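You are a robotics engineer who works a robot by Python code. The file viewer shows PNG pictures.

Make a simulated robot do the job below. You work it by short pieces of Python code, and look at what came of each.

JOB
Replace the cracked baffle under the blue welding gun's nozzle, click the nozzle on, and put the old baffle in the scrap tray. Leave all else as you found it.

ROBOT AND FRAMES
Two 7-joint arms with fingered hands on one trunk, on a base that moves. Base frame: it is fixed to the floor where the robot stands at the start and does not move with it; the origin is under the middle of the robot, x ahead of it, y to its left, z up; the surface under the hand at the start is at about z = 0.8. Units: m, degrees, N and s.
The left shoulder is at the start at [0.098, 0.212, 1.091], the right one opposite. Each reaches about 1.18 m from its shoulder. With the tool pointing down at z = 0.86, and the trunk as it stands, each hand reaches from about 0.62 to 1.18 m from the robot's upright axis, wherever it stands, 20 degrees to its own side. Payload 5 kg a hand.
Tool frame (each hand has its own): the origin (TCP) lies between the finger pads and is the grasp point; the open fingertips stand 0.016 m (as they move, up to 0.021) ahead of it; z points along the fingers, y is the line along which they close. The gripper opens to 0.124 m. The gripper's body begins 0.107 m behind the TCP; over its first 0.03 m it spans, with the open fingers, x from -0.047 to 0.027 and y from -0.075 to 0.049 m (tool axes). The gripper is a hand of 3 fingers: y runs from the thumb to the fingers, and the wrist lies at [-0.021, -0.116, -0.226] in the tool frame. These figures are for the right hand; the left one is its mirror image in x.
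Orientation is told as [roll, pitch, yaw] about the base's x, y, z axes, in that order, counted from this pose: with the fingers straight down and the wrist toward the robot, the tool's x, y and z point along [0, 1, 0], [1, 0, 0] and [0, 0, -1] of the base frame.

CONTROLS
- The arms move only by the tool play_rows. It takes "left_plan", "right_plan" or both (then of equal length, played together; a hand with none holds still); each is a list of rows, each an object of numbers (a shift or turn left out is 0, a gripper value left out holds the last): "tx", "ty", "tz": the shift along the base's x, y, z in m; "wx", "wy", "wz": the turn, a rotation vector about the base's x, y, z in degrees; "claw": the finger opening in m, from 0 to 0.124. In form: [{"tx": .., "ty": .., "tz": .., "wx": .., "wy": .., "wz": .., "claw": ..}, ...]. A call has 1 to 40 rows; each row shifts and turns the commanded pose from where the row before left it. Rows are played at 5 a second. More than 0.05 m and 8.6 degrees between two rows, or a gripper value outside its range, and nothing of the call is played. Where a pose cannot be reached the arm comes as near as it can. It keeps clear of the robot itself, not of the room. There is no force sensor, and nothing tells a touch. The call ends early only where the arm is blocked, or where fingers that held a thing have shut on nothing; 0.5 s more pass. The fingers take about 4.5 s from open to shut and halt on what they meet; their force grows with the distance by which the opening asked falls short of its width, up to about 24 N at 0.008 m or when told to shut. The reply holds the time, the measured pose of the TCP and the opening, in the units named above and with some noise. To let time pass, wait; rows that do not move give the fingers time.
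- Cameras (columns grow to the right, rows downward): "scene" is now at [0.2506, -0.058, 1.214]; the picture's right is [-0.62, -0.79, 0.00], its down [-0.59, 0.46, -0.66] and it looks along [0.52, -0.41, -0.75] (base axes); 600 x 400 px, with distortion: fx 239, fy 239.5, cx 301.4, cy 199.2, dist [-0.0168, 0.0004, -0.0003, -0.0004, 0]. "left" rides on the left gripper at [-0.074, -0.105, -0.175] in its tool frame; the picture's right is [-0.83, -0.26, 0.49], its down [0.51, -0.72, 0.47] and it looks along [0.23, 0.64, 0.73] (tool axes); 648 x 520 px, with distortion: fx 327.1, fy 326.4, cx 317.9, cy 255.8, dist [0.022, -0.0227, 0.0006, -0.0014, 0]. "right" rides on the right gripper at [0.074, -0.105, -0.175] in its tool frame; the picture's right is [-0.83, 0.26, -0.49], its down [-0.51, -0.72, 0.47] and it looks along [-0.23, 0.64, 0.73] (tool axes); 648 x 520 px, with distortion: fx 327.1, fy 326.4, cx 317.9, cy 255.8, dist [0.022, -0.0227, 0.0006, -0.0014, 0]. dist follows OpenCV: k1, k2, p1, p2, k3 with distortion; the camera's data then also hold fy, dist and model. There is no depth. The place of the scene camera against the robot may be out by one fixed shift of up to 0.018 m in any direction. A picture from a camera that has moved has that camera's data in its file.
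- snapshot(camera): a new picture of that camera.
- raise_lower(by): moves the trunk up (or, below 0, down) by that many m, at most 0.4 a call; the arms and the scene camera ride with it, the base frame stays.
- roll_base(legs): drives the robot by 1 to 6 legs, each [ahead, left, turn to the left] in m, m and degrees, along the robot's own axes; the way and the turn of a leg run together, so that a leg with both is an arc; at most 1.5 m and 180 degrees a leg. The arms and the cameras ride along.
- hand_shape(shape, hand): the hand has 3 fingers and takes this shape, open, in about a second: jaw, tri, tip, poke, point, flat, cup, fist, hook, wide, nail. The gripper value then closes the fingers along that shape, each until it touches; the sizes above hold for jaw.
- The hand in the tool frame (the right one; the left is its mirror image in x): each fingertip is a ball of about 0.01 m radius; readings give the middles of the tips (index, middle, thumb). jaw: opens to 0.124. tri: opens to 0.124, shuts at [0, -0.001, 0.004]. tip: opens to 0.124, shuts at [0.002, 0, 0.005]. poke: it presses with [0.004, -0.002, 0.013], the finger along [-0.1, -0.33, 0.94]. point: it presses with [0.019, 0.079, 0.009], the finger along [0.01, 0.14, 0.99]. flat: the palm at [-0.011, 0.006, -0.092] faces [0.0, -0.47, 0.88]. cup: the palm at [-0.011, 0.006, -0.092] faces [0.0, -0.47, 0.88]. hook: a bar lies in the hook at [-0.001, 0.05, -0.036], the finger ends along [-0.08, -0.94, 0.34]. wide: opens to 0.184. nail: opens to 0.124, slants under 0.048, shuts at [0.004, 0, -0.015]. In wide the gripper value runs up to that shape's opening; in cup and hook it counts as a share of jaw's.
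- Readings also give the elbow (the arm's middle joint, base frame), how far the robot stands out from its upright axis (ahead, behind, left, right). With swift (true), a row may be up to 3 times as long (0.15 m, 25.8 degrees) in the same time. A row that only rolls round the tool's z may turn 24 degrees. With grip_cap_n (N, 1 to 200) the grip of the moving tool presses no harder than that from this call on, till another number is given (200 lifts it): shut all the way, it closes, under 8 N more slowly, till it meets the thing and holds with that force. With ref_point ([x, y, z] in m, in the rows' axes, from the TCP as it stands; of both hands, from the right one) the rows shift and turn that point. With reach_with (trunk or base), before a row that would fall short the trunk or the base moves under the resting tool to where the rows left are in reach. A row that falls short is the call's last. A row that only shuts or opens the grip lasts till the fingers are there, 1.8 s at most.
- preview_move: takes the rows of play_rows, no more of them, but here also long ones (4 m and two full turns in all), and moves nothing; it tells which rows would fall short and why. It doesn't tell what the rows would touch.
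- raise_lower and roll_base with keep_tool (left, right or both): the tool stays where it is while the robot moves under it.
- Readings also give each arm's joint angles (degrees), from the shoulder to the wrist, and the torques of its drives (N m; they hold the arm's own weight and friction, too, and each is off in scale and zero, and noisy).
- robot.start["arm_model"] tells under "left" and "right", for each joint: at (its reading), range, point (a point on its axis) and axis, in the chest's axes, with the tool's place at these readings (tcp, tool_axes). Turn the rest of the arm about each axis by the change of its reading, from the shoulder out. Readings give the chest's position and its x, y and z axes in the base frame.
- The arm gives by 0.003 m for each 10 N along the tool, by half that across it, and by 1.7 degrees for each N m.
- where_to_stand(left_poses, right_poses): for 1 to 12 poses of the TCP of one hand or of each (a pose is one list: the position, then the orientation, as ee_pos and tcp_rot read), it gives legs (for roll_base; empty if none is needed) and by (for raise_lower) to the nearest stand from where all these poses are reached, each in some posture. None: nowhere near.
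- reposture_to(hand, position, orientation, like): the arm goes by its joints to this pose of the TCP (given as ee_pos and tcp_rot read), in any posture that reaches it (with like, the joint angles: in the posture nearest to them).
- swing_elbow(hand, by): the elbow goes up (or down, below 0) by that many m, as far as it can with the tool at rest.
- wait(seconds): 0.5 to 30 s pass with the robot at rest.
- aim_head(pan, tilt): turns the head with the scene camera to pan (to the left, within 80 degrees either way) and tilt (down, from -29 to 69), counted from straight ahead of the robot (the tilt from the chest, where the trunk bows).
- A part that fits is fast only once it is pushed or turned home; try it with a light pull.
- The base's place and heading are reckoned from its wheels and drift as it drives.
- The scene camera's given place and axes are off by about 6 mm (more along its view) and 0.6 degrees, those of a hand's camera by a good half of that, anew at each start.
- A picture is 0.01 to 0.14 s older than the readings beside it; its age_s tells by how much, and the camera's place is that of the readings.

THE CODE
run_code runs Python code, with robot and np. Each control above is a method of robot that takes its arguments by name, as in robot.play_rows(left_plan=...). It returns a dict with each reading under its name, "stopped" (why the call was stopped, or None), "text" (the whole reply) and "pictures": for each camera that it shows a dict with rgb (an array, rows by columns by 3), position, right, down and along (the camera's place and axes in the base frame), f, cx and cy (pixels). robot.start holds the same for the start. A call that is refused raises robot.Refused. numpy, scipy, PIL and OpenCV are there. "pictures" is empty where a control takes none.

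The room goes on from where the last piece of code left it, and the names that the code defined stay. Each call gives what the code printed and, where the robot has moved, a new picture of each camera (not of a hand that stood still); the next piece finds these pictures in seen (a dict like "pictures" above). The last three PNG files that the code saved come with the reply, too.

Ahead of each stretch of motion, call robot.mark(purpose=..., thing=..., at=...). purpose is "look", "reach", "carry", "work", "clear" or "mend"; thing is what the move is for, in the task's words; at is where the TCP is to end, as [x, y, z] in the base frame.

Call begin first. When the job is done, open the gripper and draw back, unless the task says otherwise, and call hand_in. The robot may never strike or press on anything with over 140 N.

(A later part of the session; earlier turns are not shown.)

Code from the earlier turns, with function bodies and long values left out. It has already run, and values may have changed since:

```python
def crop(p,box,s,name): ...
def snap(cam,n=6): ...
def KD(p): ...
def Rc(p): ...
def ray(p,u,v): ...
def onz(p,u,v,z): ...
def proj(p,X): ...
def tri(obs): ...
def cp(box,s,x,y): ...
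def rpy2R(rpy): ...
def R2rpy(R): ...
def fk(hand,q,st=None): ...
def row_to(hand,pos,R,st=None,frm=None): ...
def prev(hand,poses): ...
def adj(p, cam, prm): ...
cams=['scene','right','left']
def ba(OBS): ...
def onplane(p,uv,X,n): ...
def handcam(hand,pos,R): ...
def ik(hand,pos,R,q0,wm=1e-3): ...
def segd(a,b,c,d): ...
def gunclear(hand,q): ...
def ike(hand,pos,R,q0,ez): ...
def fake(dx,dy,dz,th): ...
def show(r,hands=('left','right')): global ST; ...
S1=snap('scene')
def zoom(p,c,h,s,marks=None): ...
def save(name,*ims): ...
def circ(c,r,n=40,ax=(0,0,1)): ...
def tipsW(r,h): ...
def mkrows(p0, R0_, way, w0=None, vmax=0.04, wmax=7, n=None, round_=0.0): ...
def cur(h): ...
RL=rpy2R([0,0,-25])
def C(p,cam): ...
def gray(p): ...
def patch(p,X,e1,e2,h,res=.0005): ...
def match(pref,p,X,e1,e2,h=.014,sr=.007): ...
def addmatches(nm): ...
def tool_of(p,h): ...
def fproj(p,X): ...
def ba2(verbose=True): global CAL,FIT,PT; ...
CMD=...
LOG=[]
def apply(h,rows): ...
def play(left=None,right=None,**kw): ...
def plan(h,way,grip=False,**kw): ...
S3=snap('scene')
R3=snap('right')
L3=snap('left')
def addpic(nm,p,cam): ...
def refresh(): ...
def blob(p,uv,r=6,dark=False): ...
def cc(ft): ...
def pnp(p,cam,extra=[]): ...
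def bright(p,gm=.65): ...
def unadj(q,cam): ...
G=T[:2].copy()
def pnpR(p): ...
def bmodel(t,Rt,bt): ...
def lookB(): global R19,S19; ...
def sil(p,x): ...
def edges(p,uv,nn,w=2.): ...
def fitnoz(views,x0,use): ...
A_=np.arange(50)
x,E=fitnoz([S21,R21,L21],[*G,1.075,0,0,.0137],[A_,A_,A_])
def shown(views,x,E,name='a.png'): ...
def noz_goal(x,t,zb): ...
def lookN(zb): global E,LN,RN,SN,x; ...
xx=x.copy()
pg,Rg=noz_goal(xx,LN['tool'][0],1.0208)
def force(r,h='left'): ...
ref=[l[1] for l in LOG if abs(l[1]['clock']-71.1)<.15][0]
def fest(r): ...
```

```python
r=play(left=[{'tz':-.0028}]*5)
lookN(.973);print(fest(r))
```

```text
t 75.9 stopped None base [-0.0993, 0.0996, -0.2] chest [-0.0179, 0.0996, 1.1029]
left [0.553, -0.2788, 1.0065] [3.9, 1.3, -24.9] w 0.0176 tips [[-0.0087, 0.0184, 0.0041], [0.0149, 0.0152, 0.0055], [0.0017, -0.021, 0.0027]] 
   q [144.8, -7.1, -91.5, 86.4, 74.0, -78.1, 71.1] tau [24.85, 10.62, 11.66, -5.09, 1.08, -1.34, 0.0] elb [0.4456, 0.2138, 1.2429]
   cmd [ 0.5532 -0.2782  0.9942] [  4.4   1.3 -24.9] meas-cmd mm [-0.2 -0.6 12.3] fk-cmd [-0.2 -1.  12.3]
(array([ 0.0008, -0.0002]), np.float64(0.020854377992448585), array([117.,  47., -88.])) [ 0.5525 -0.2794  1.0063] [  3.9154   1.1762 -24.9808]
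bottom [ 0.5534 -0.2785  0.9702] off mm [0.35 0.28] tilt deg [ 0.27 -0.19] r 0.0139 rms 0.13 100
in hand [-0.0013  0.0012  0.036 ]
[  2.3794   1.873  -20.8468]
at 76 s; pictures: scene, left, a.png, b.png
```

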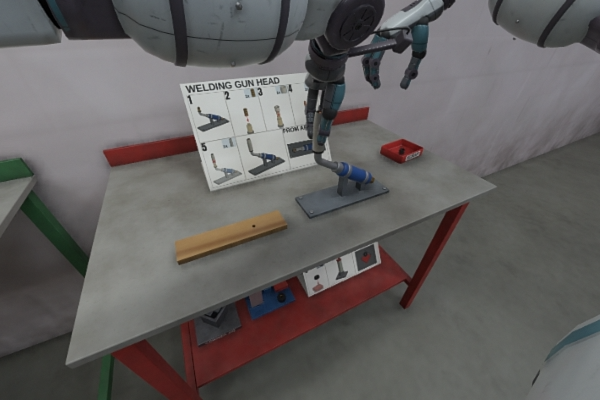

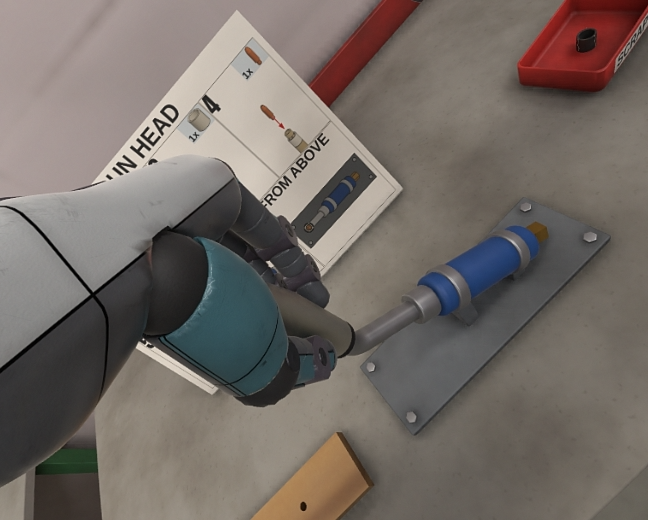

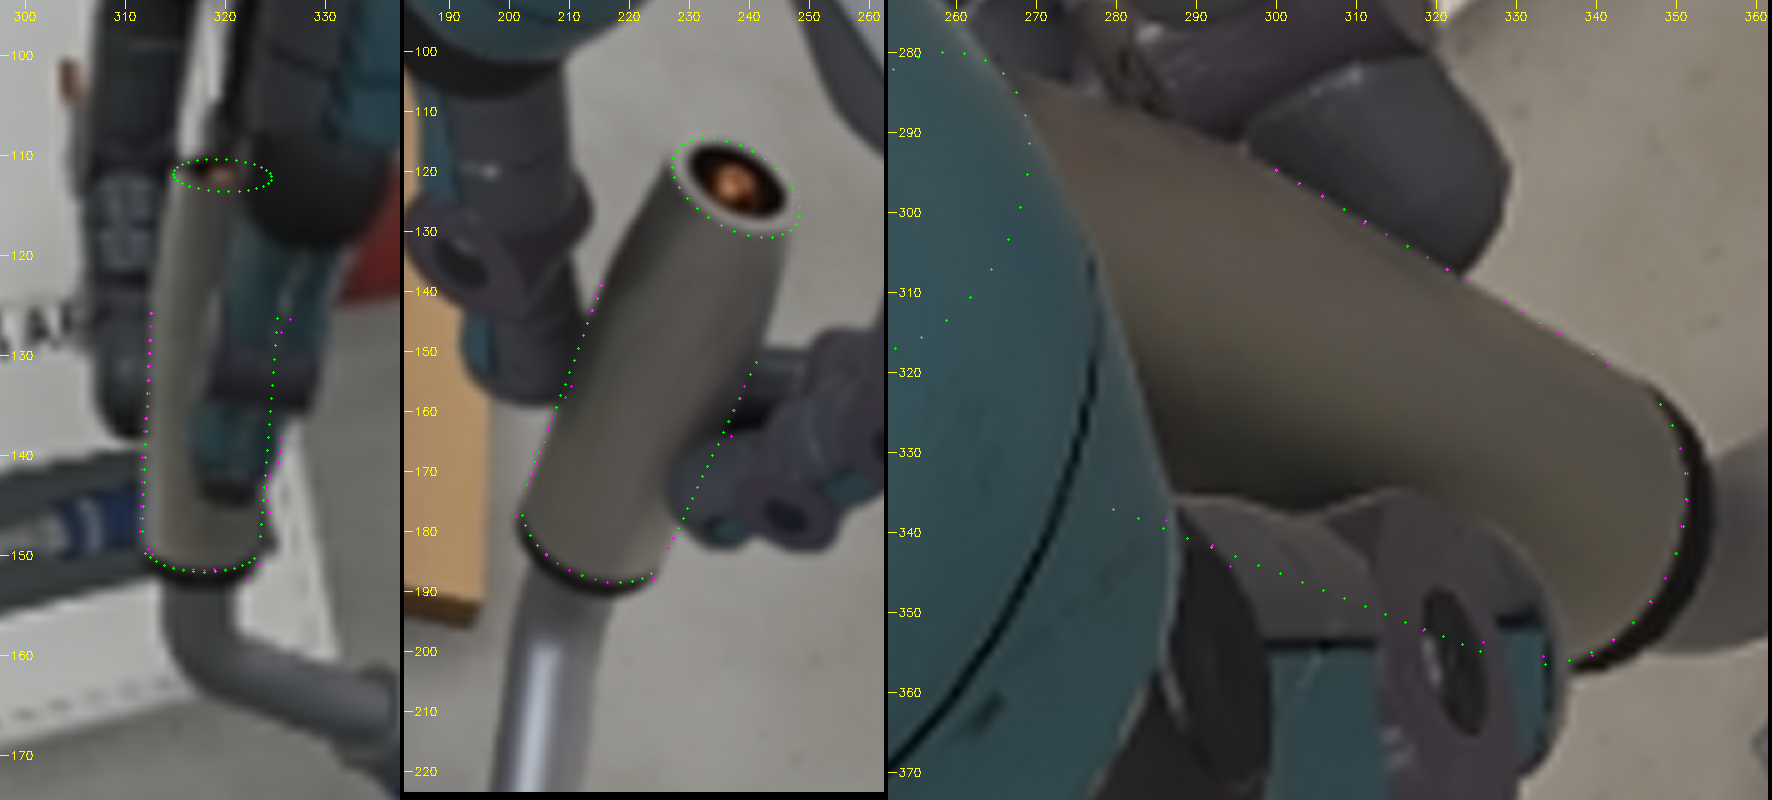

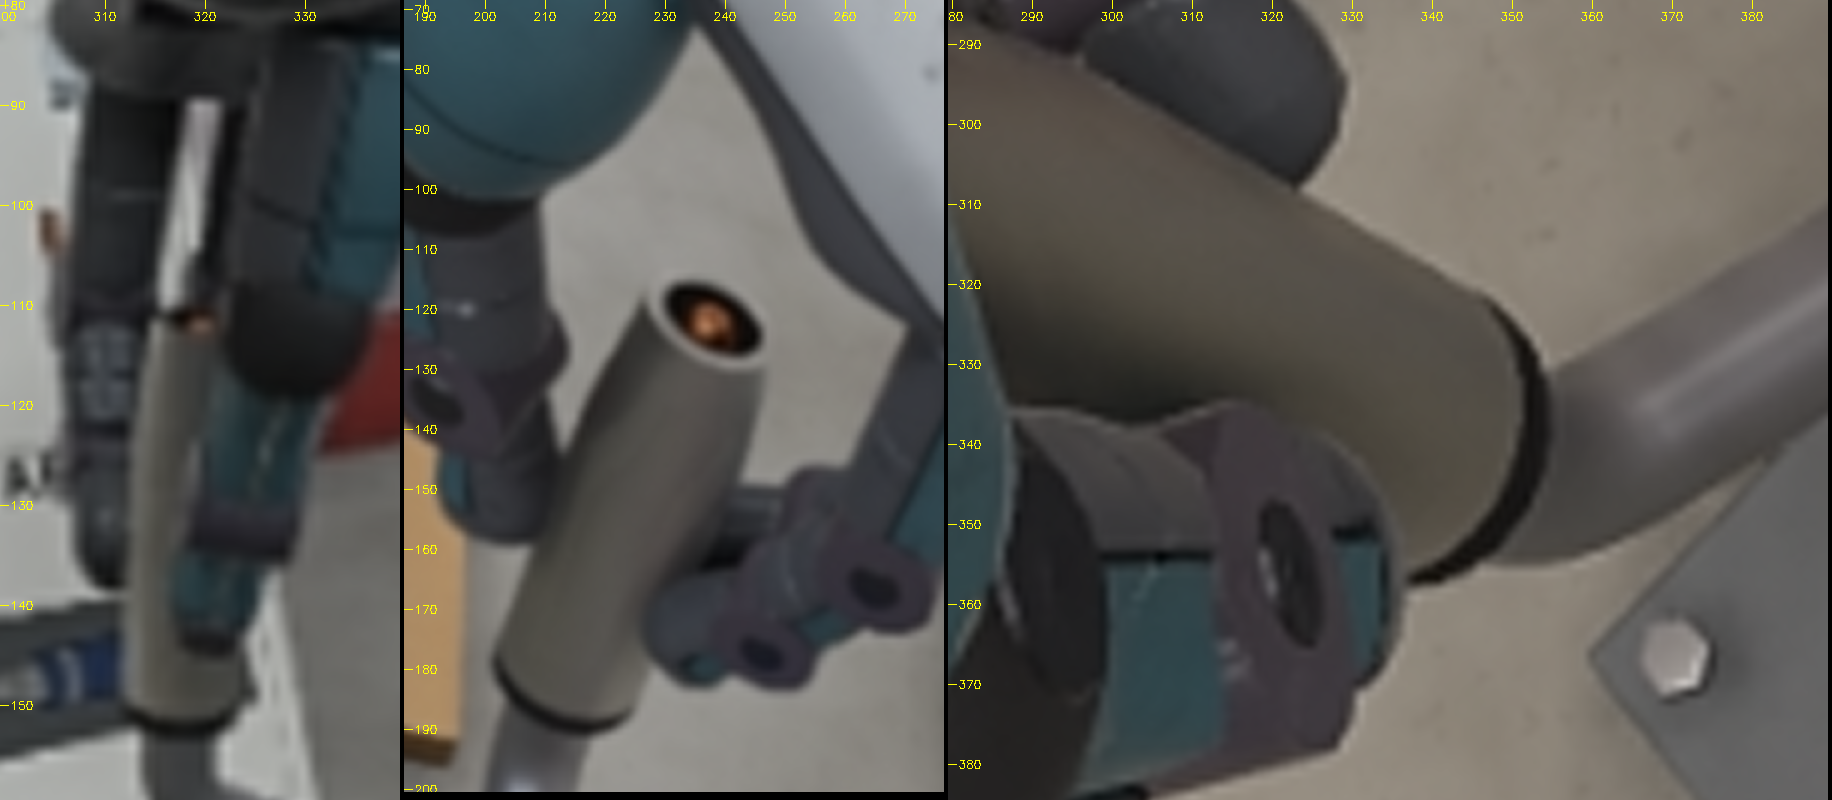

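```python
r=play(left=[{'tz':.003},{'tz':.003},{'tz':.0015}]);F=fest(r);print(F)
for k in range(2):
    if F[2]>6: break
    dz=float(np.clip((8.5-F[2])*.00033,.001,.004))
    r=play(left=[{'tz':dz/2}]*2);F=fest(r);print(dz,F)
lookN(.971)
```

```text
t 76.7 stopped None base [-0.0992, 0.0996, -0.2] chest [-0.0165, 0.0985, 1.1039]
left [0.553, -0.2796, 1.0078] [4.0, 1.4, -24.8] w 0.0173 tips [[-0.0092, 0.0178, 0.0049], [0.0149, 0.0152, 0.0055], [0.0017, -0.021, 0.0027]] 
   q [144.8, -7.2, -91.3, 86.3, 74.1, -78.4, 71.0] tau [29.73, 12.28, 20.6, -8.38, 0.13, -0.87, 0.07] elb [0.4456, 0.2138, 1.2429]
   cmd [ 0.5532 -0.2782  1.0017] [  4.4   1.3 -24.9] meas-cmd mm [-0.2 -1.4  6.1] fk-cmd [ 0.1 -2.3  6.3]
[ 1.1948  1.5851 -7.3327]
t 77.4 stopped None base [-0.0993, 0.0996, -0.2] chest [-0.0162, 0.0982, 1.1039]
left [0.5531, -0.2797, 1.0083] [4.1, 1.6, -24.8] w 0.0168 tips [[-0.0092, 0.0178, 0.0049], [0.0149, 0.0152, 0.0055], [0.0017, -0.021, 0.0027]] 
   q [144.8, -7.2, -91.2, 86.2, 74.2, -78.6, 70.9] tau [32.96, 16.28, 24.86, -9.15, -0.31, -0.79, -0.15] elb [0.4447, 0.2143, 1.2441]
   cmd [ 0.5532 -0.2782  1.0057] [  4.4   1.3 -24.9] meas-cmd mm [-0.1 -1.5  2.6] fk-cmd [ 0.6 -2.1  2.9]
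0.004 [0.052  2.9392 0.3523]
t 77.9 stopped None base [-0.0992, 0.0996, -0.2] chest [-0.0163, 0.098, 1.103]
left [0.5539, -0.2792, 1.0076] [4.1, 1.6, -24.8] w 0.0166 tips [[-0.0092, 0.0178, 0.0049], [0.0149, 0.0152, 0.0055], [0.0017, -0.021, 0.0027]] 
   q [144.8, -7.1, -91.2, 86.3, 74.3, -78.7, 70.8] tau [35.1, 17.94, 27.19, -10.89, -0.68, -0.71, -0.19] elb [0.4459, 0.2159, 1.2426]
   cmd [ 0.5532 -0.2782  1.0083] [  4.4   1.3 -24.9] meas-cmd mm [ 0.7 -1.  -0.7] fk-cmd [ 0.3 -1.  -1.1]
0.002688745781025554 [0.5344 3.2263 4.8355]
(array([ 0.001 , -0.0003]), np.float64(0.020756776225388535), array([120.,  48., -88.])) [ 0.5528 -0.2795  1.0075] [  4.1261   1.5539 -24.9853]
bottom [ 0.5535 -0.2785  0.9701] off mm [0.45 0.28] tilt deg [ 0.38 -0.1 ] r 0.0138 rms 0.18 102
in hand [-0.0015  0.0013  0.0373]
at 78 s; pictures: scene, a.png, b.png
```

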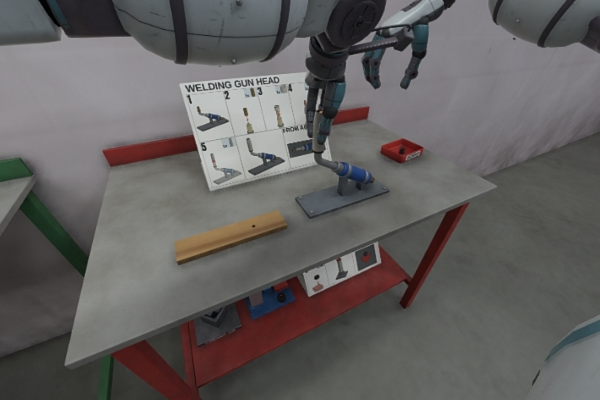

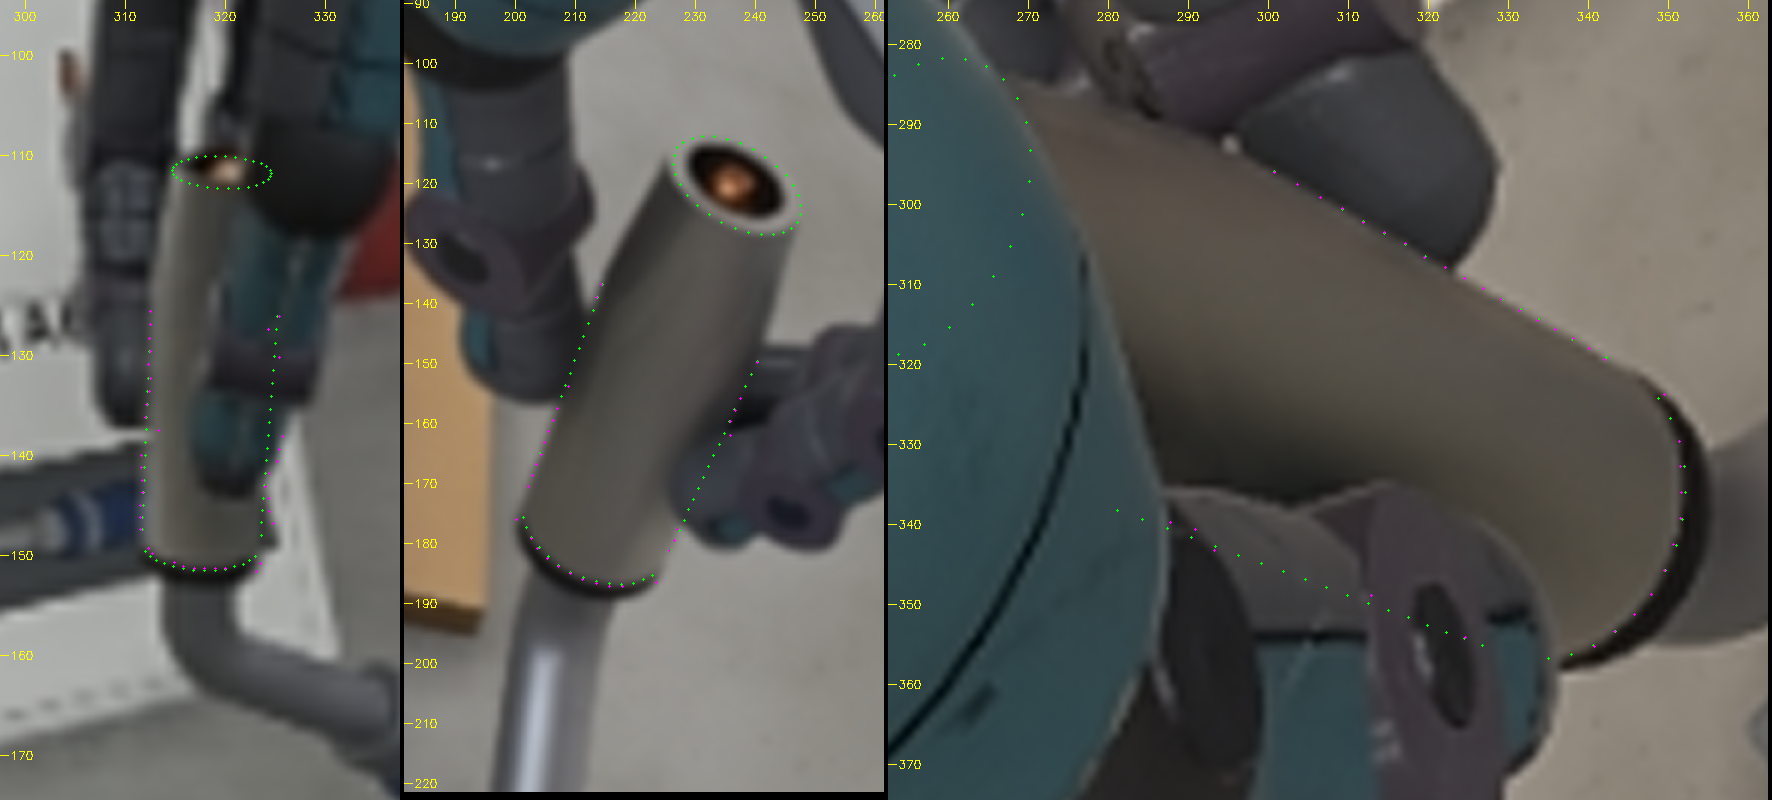

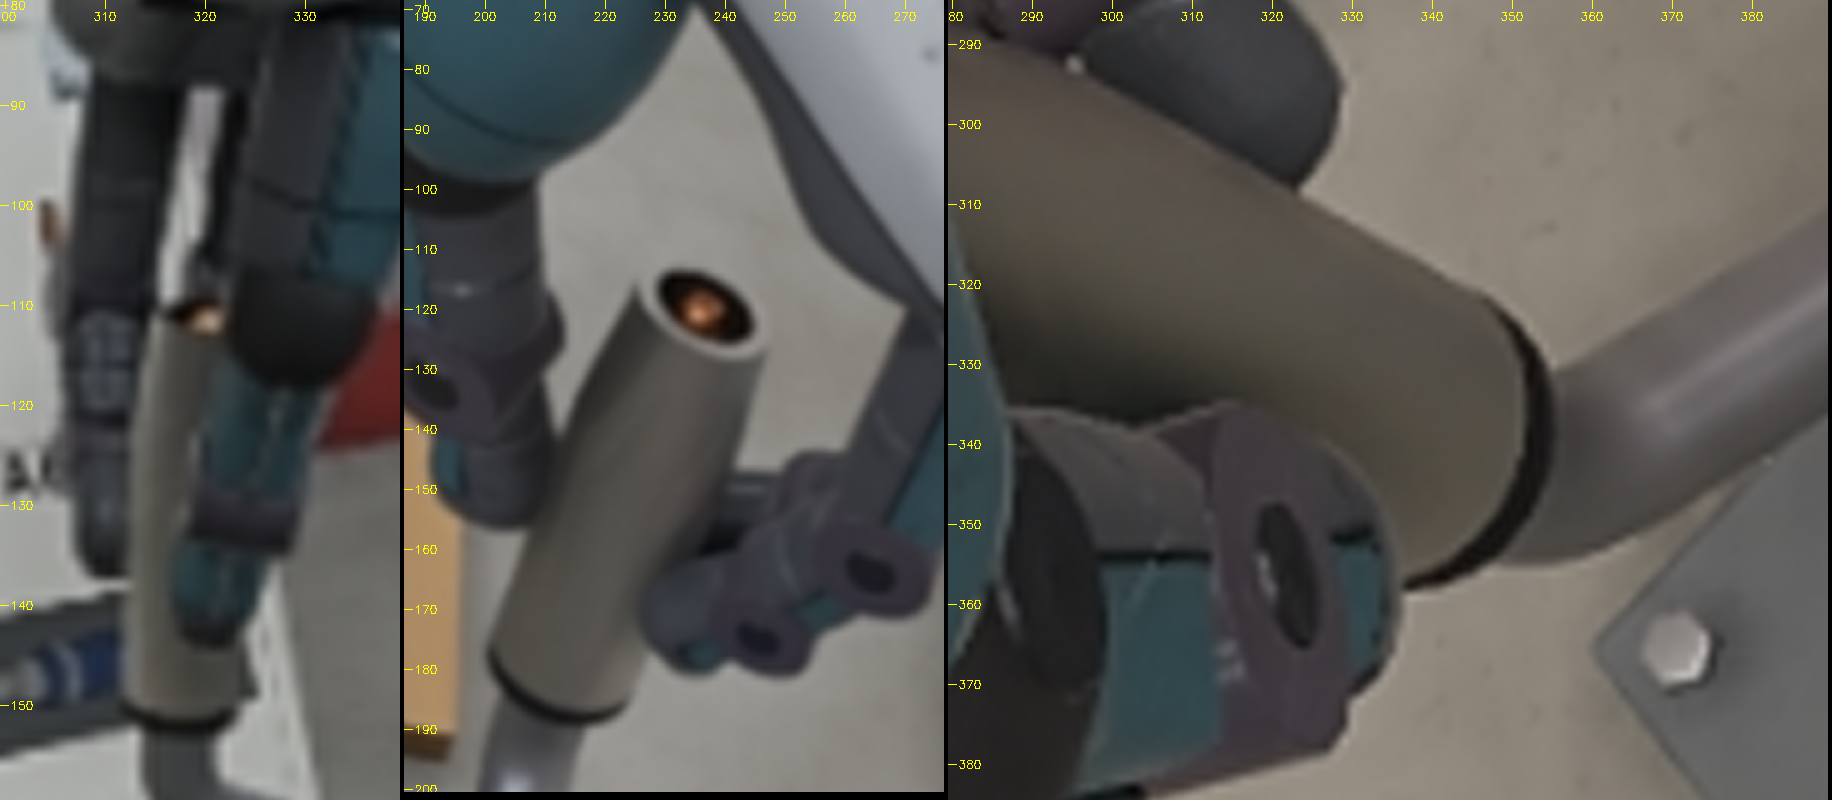

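```python
r=play(left=[{'tz':.0012,'ty':-.0003}]*2);print(fest(r))
lookN(.971)
x3,E3=fitnoz([pnp(S3,'scene'),pnp(R3,'right'),pnp(L3,'left')],[*G,.971,0,0,.0137],[A_]*3)
```

```text
t 78.6 stopped None base [-0.0993, 0.0996, -0.2] chest [-0.016, 0.0979, 1.103]
left [0.553, -0.2796, 1.0071] [4.1, 1.9, -24.8] w 0.0166 tips [[-0.0092, 0.0178, 0.0049], [0.0149, 0.0152, 0.0055], [0.0017, -0.021, 0.0027]] 
   q [144.9, -7.2, -91.1, 86.1, 74.4, -78.8, 70.6] tau [37.39, 17.92, 29.9, -12.32, -1.64, -0.1, 0.12] elb [0.4442, 0.2142, 1.2394]
   cmd [ 0.5532 -0.2788  1.0107] [  4.4   1.3 -24.9] meas-cmd mm [-0.2 -0.8 -3.6] fk-cmd [ 0.7 -1.  -2. ]
[2.2883 0.737  9.3004]
(array([ 0.001 , -0.0003]), np.float64(0.020756776225388535), array([120.,  48., -88.])) [ 0.5531 -0.2794  1.0084] [  4.145    1.7295 -25.0208]
bottom [ 0.5536 -0.2784  0.9703] off mm [0.48 0.39] tilt deg [ 0.63 -0.19] r 0.0138 rms 0.13 104
in hand [-0.0016  0.0011  0.0381]
bottom [ 0.5532 -0.2788  0.971 ] off mm [ 0.08 -0.  ] tilt deg [0.54 0.12] r 0.0139 rms 0.1 89
at 79 s; pictures: scene, a.png, b.png
```

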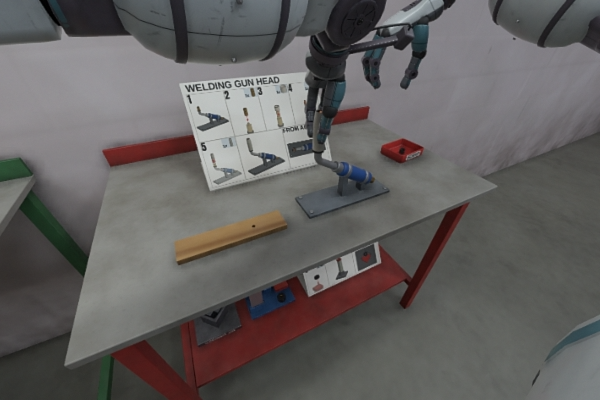

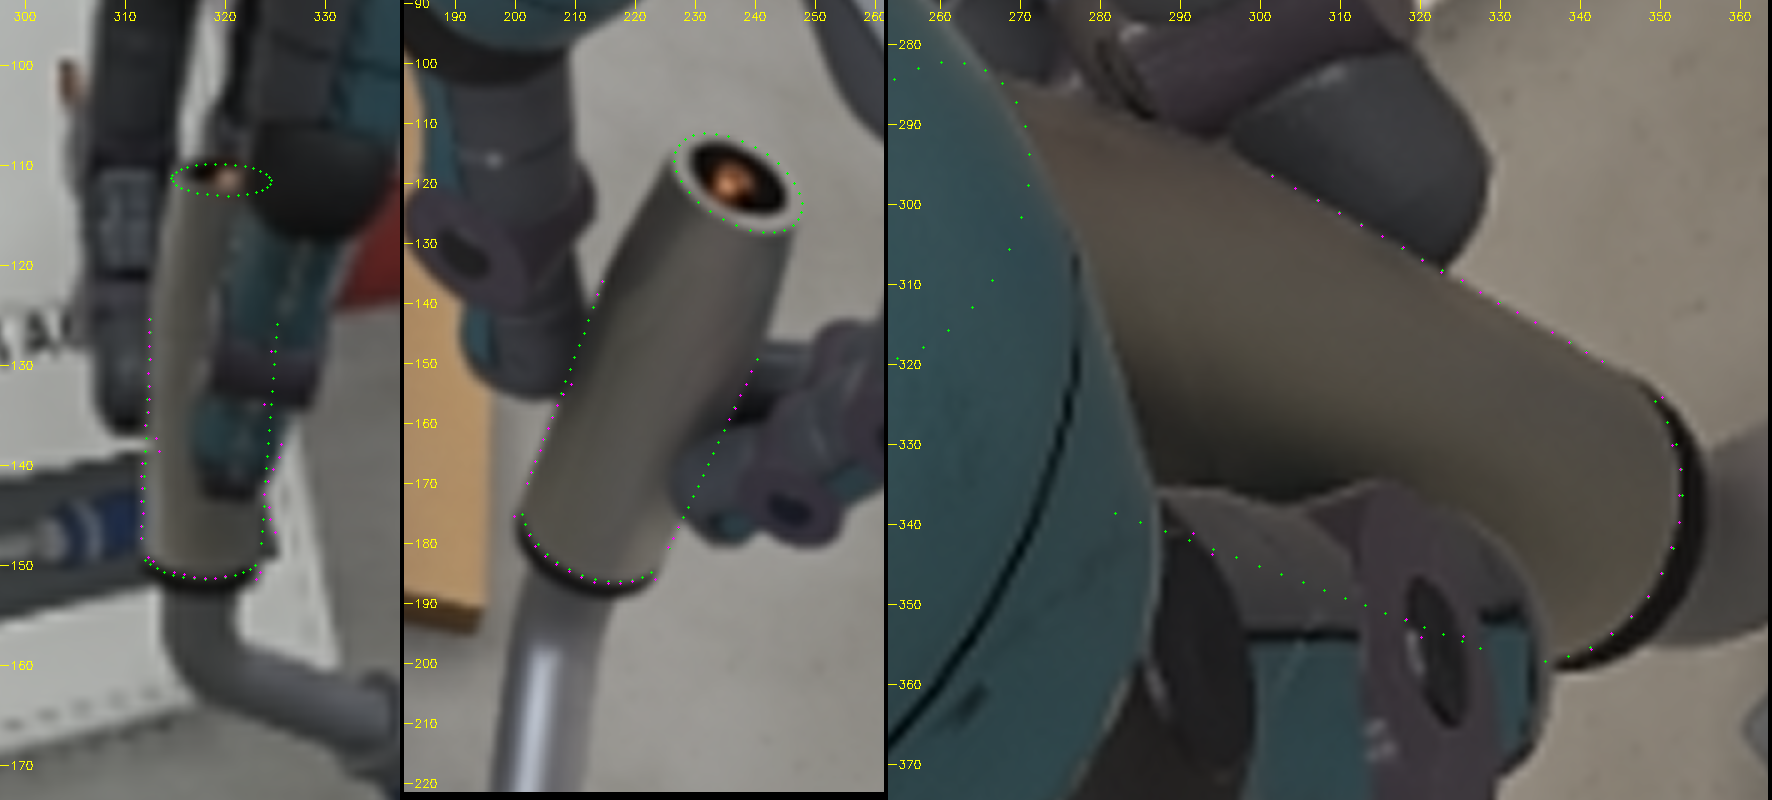

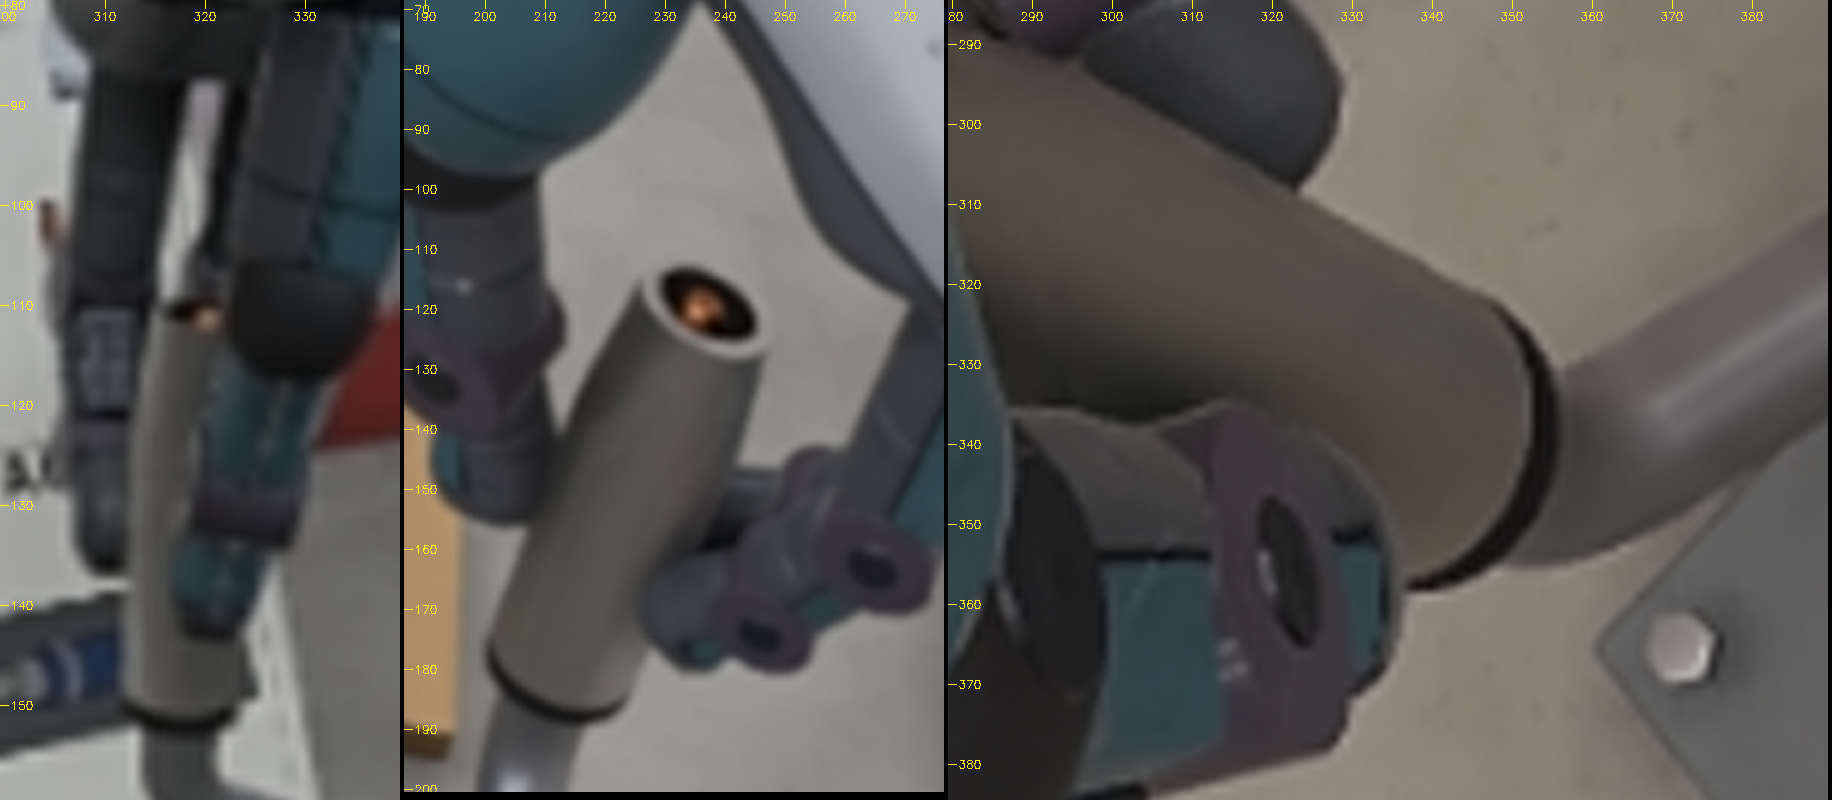

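```python
endL=np.array([.55,-.14,1.15])
robot.mark(purpose='clear',thing="the welding gun's nozzle",at=endL.tolist())
pre=[{'tz':-.003},{'tz':-.003},{'claw':.06}]
p1=CMD['left'][0]+[0,0,-.006]
rows=pre+mkrows(p1,CMD['left'][1],[(p1+[0,0,.11],RL,.075),(endL,RL,.09)],w0=.06,vmax=.028,round_=.7)
r=play(left=rows)
SE,RE,LE=[pnp(snap(c_),c_) for c_ in cams]
xe,Ee=fitnoz([SE,RE,LE],[*G,.971,0,0,.0137],[A_]*3)
save('a.png',zoom(S1,(319,132),(14,26),14),zoom(SE,(319,132),(14,26),14),zoom(RE,(225,150),(35,50),7),zoom(LE,proj(LE,[*G,1.015])[0],(45,45),7))
save('b.png',zoom(S1,(300,170),(150,110),3),zoom(SE,(300,170),(150,110),3))
```

```text
t 83.3 stopped None base [-0.0992, 0.0996, -0.2] chest [-0.0156, 0.0977, 1.1032]
left [0.5528, -0.1389, 1.1516] [-0.5, 0.0, -25.0] w 0.0887 tips [[-0.0096, 0.0544, 0.0056], [0.0157, 0.0537, 0.0044], [0.0, -0.0556, 0.0037]] 
   q [150.3, 10.6, -81.4, 97.7, 82.5, -83.0, 65.6] tau [33.04, 10.76, 24.93, -10.8, -0.13, 0.2, 0.09] elb [0.4274, 0.3633, 1.295]
   cmd [ 0.55 -0.14  1.15] [ -0.   0. -25.] meas-cmd mm [2.8 1.1 1.6] fk-cmd [ 1.7 -1.8  1.6]
bottom [ 0.5533 -0.2789  0.9703] off mm [ 0.19 -0.04] tilt deg [ 0.71 -0.45] r 0.0139 rms 0.1 135
at 83 s; pictures: scene, left, a.png, b.png
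```

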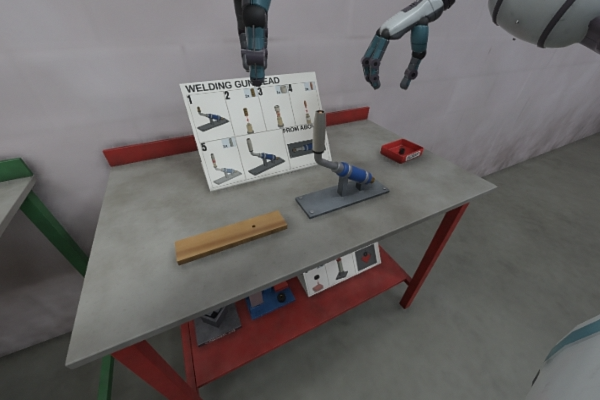

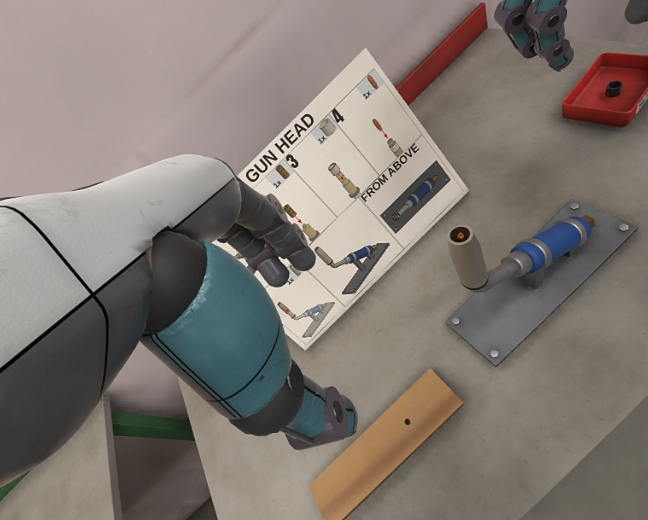

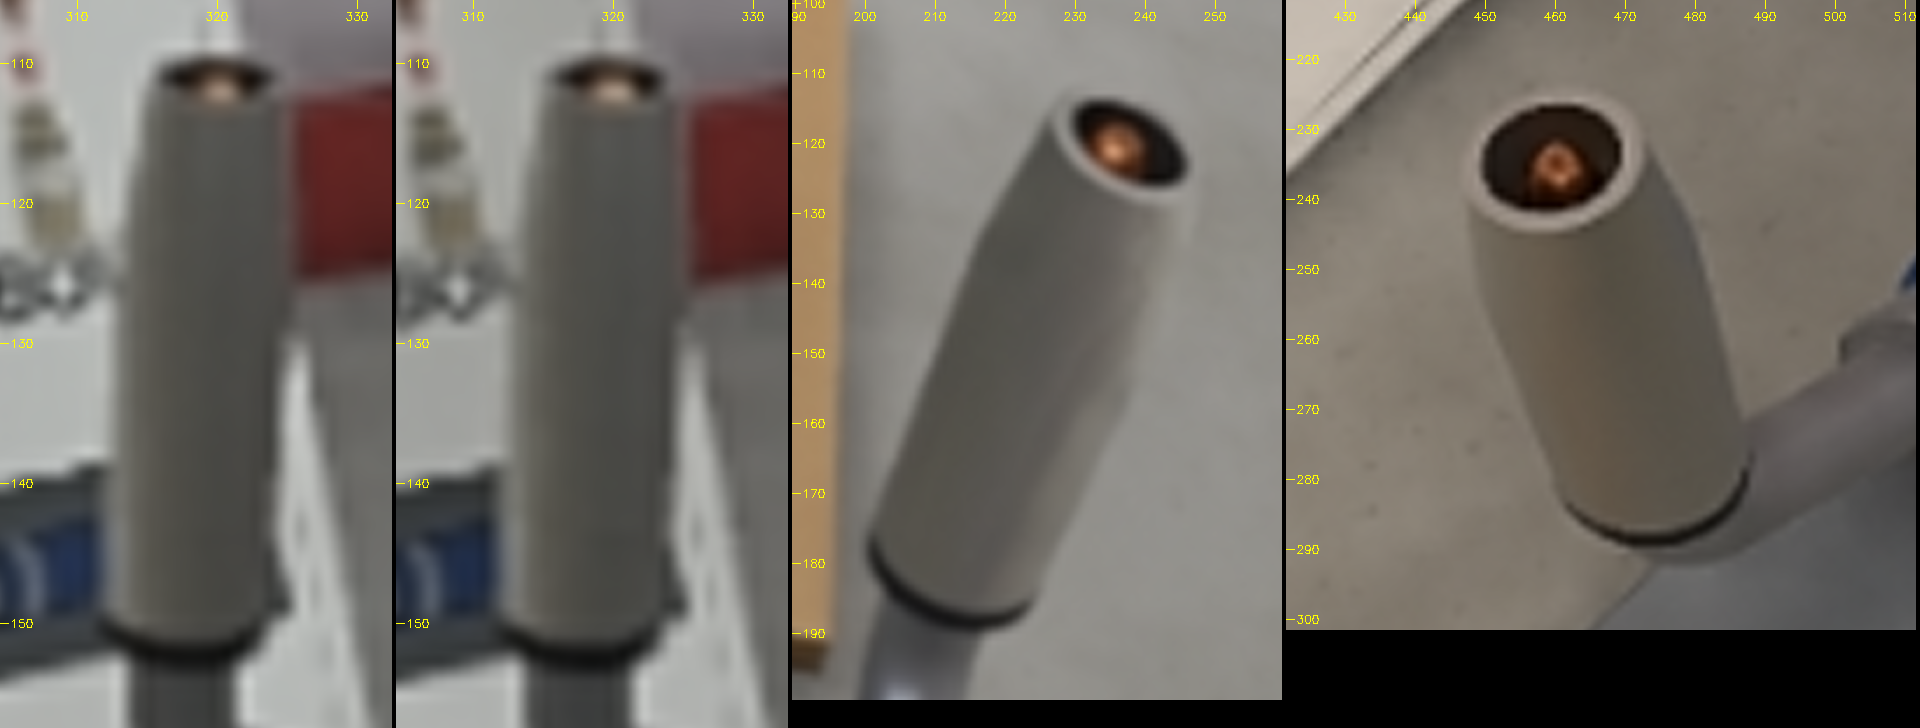

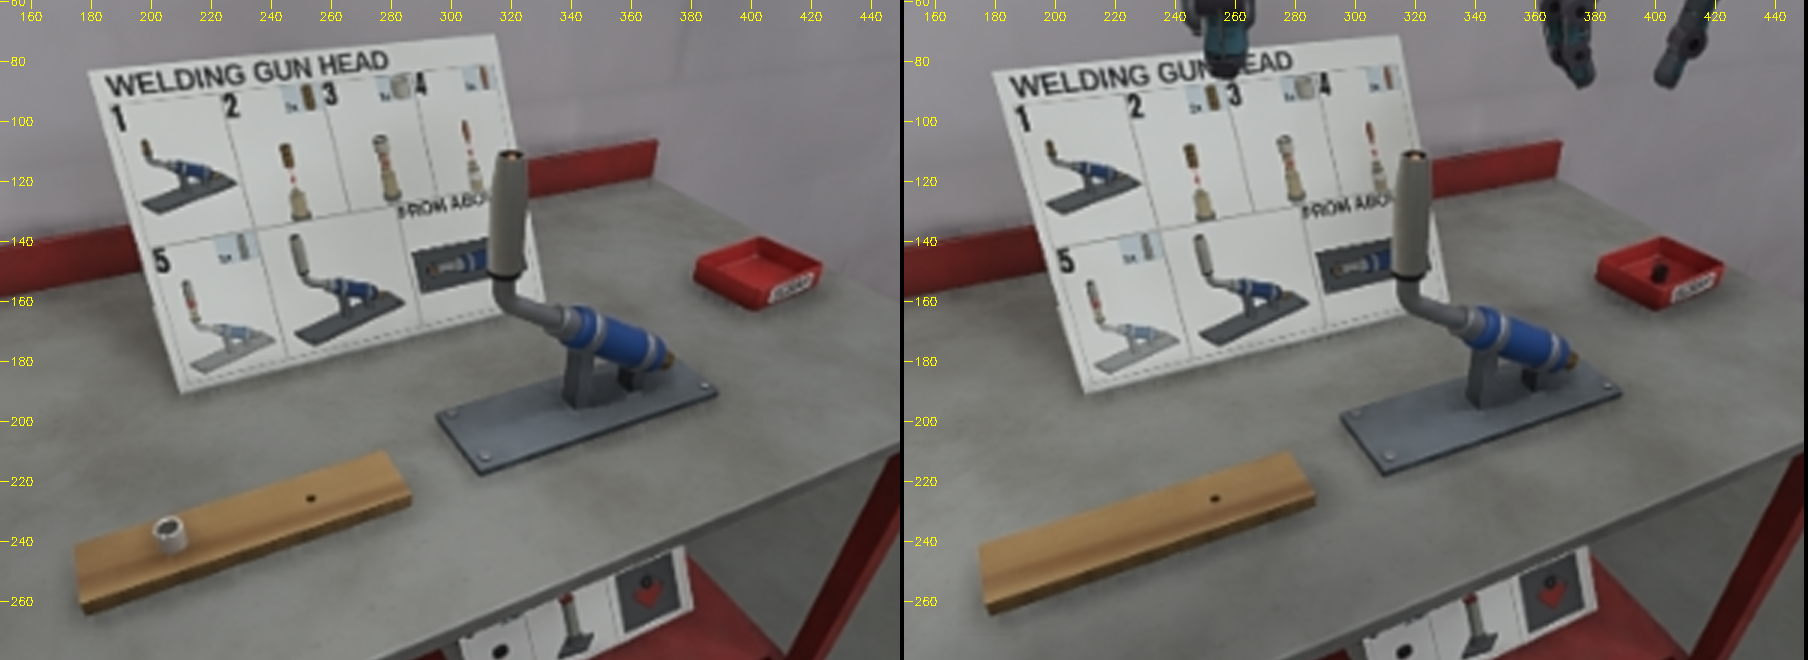

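Request:
hand_in()

```text
Handed in.
```

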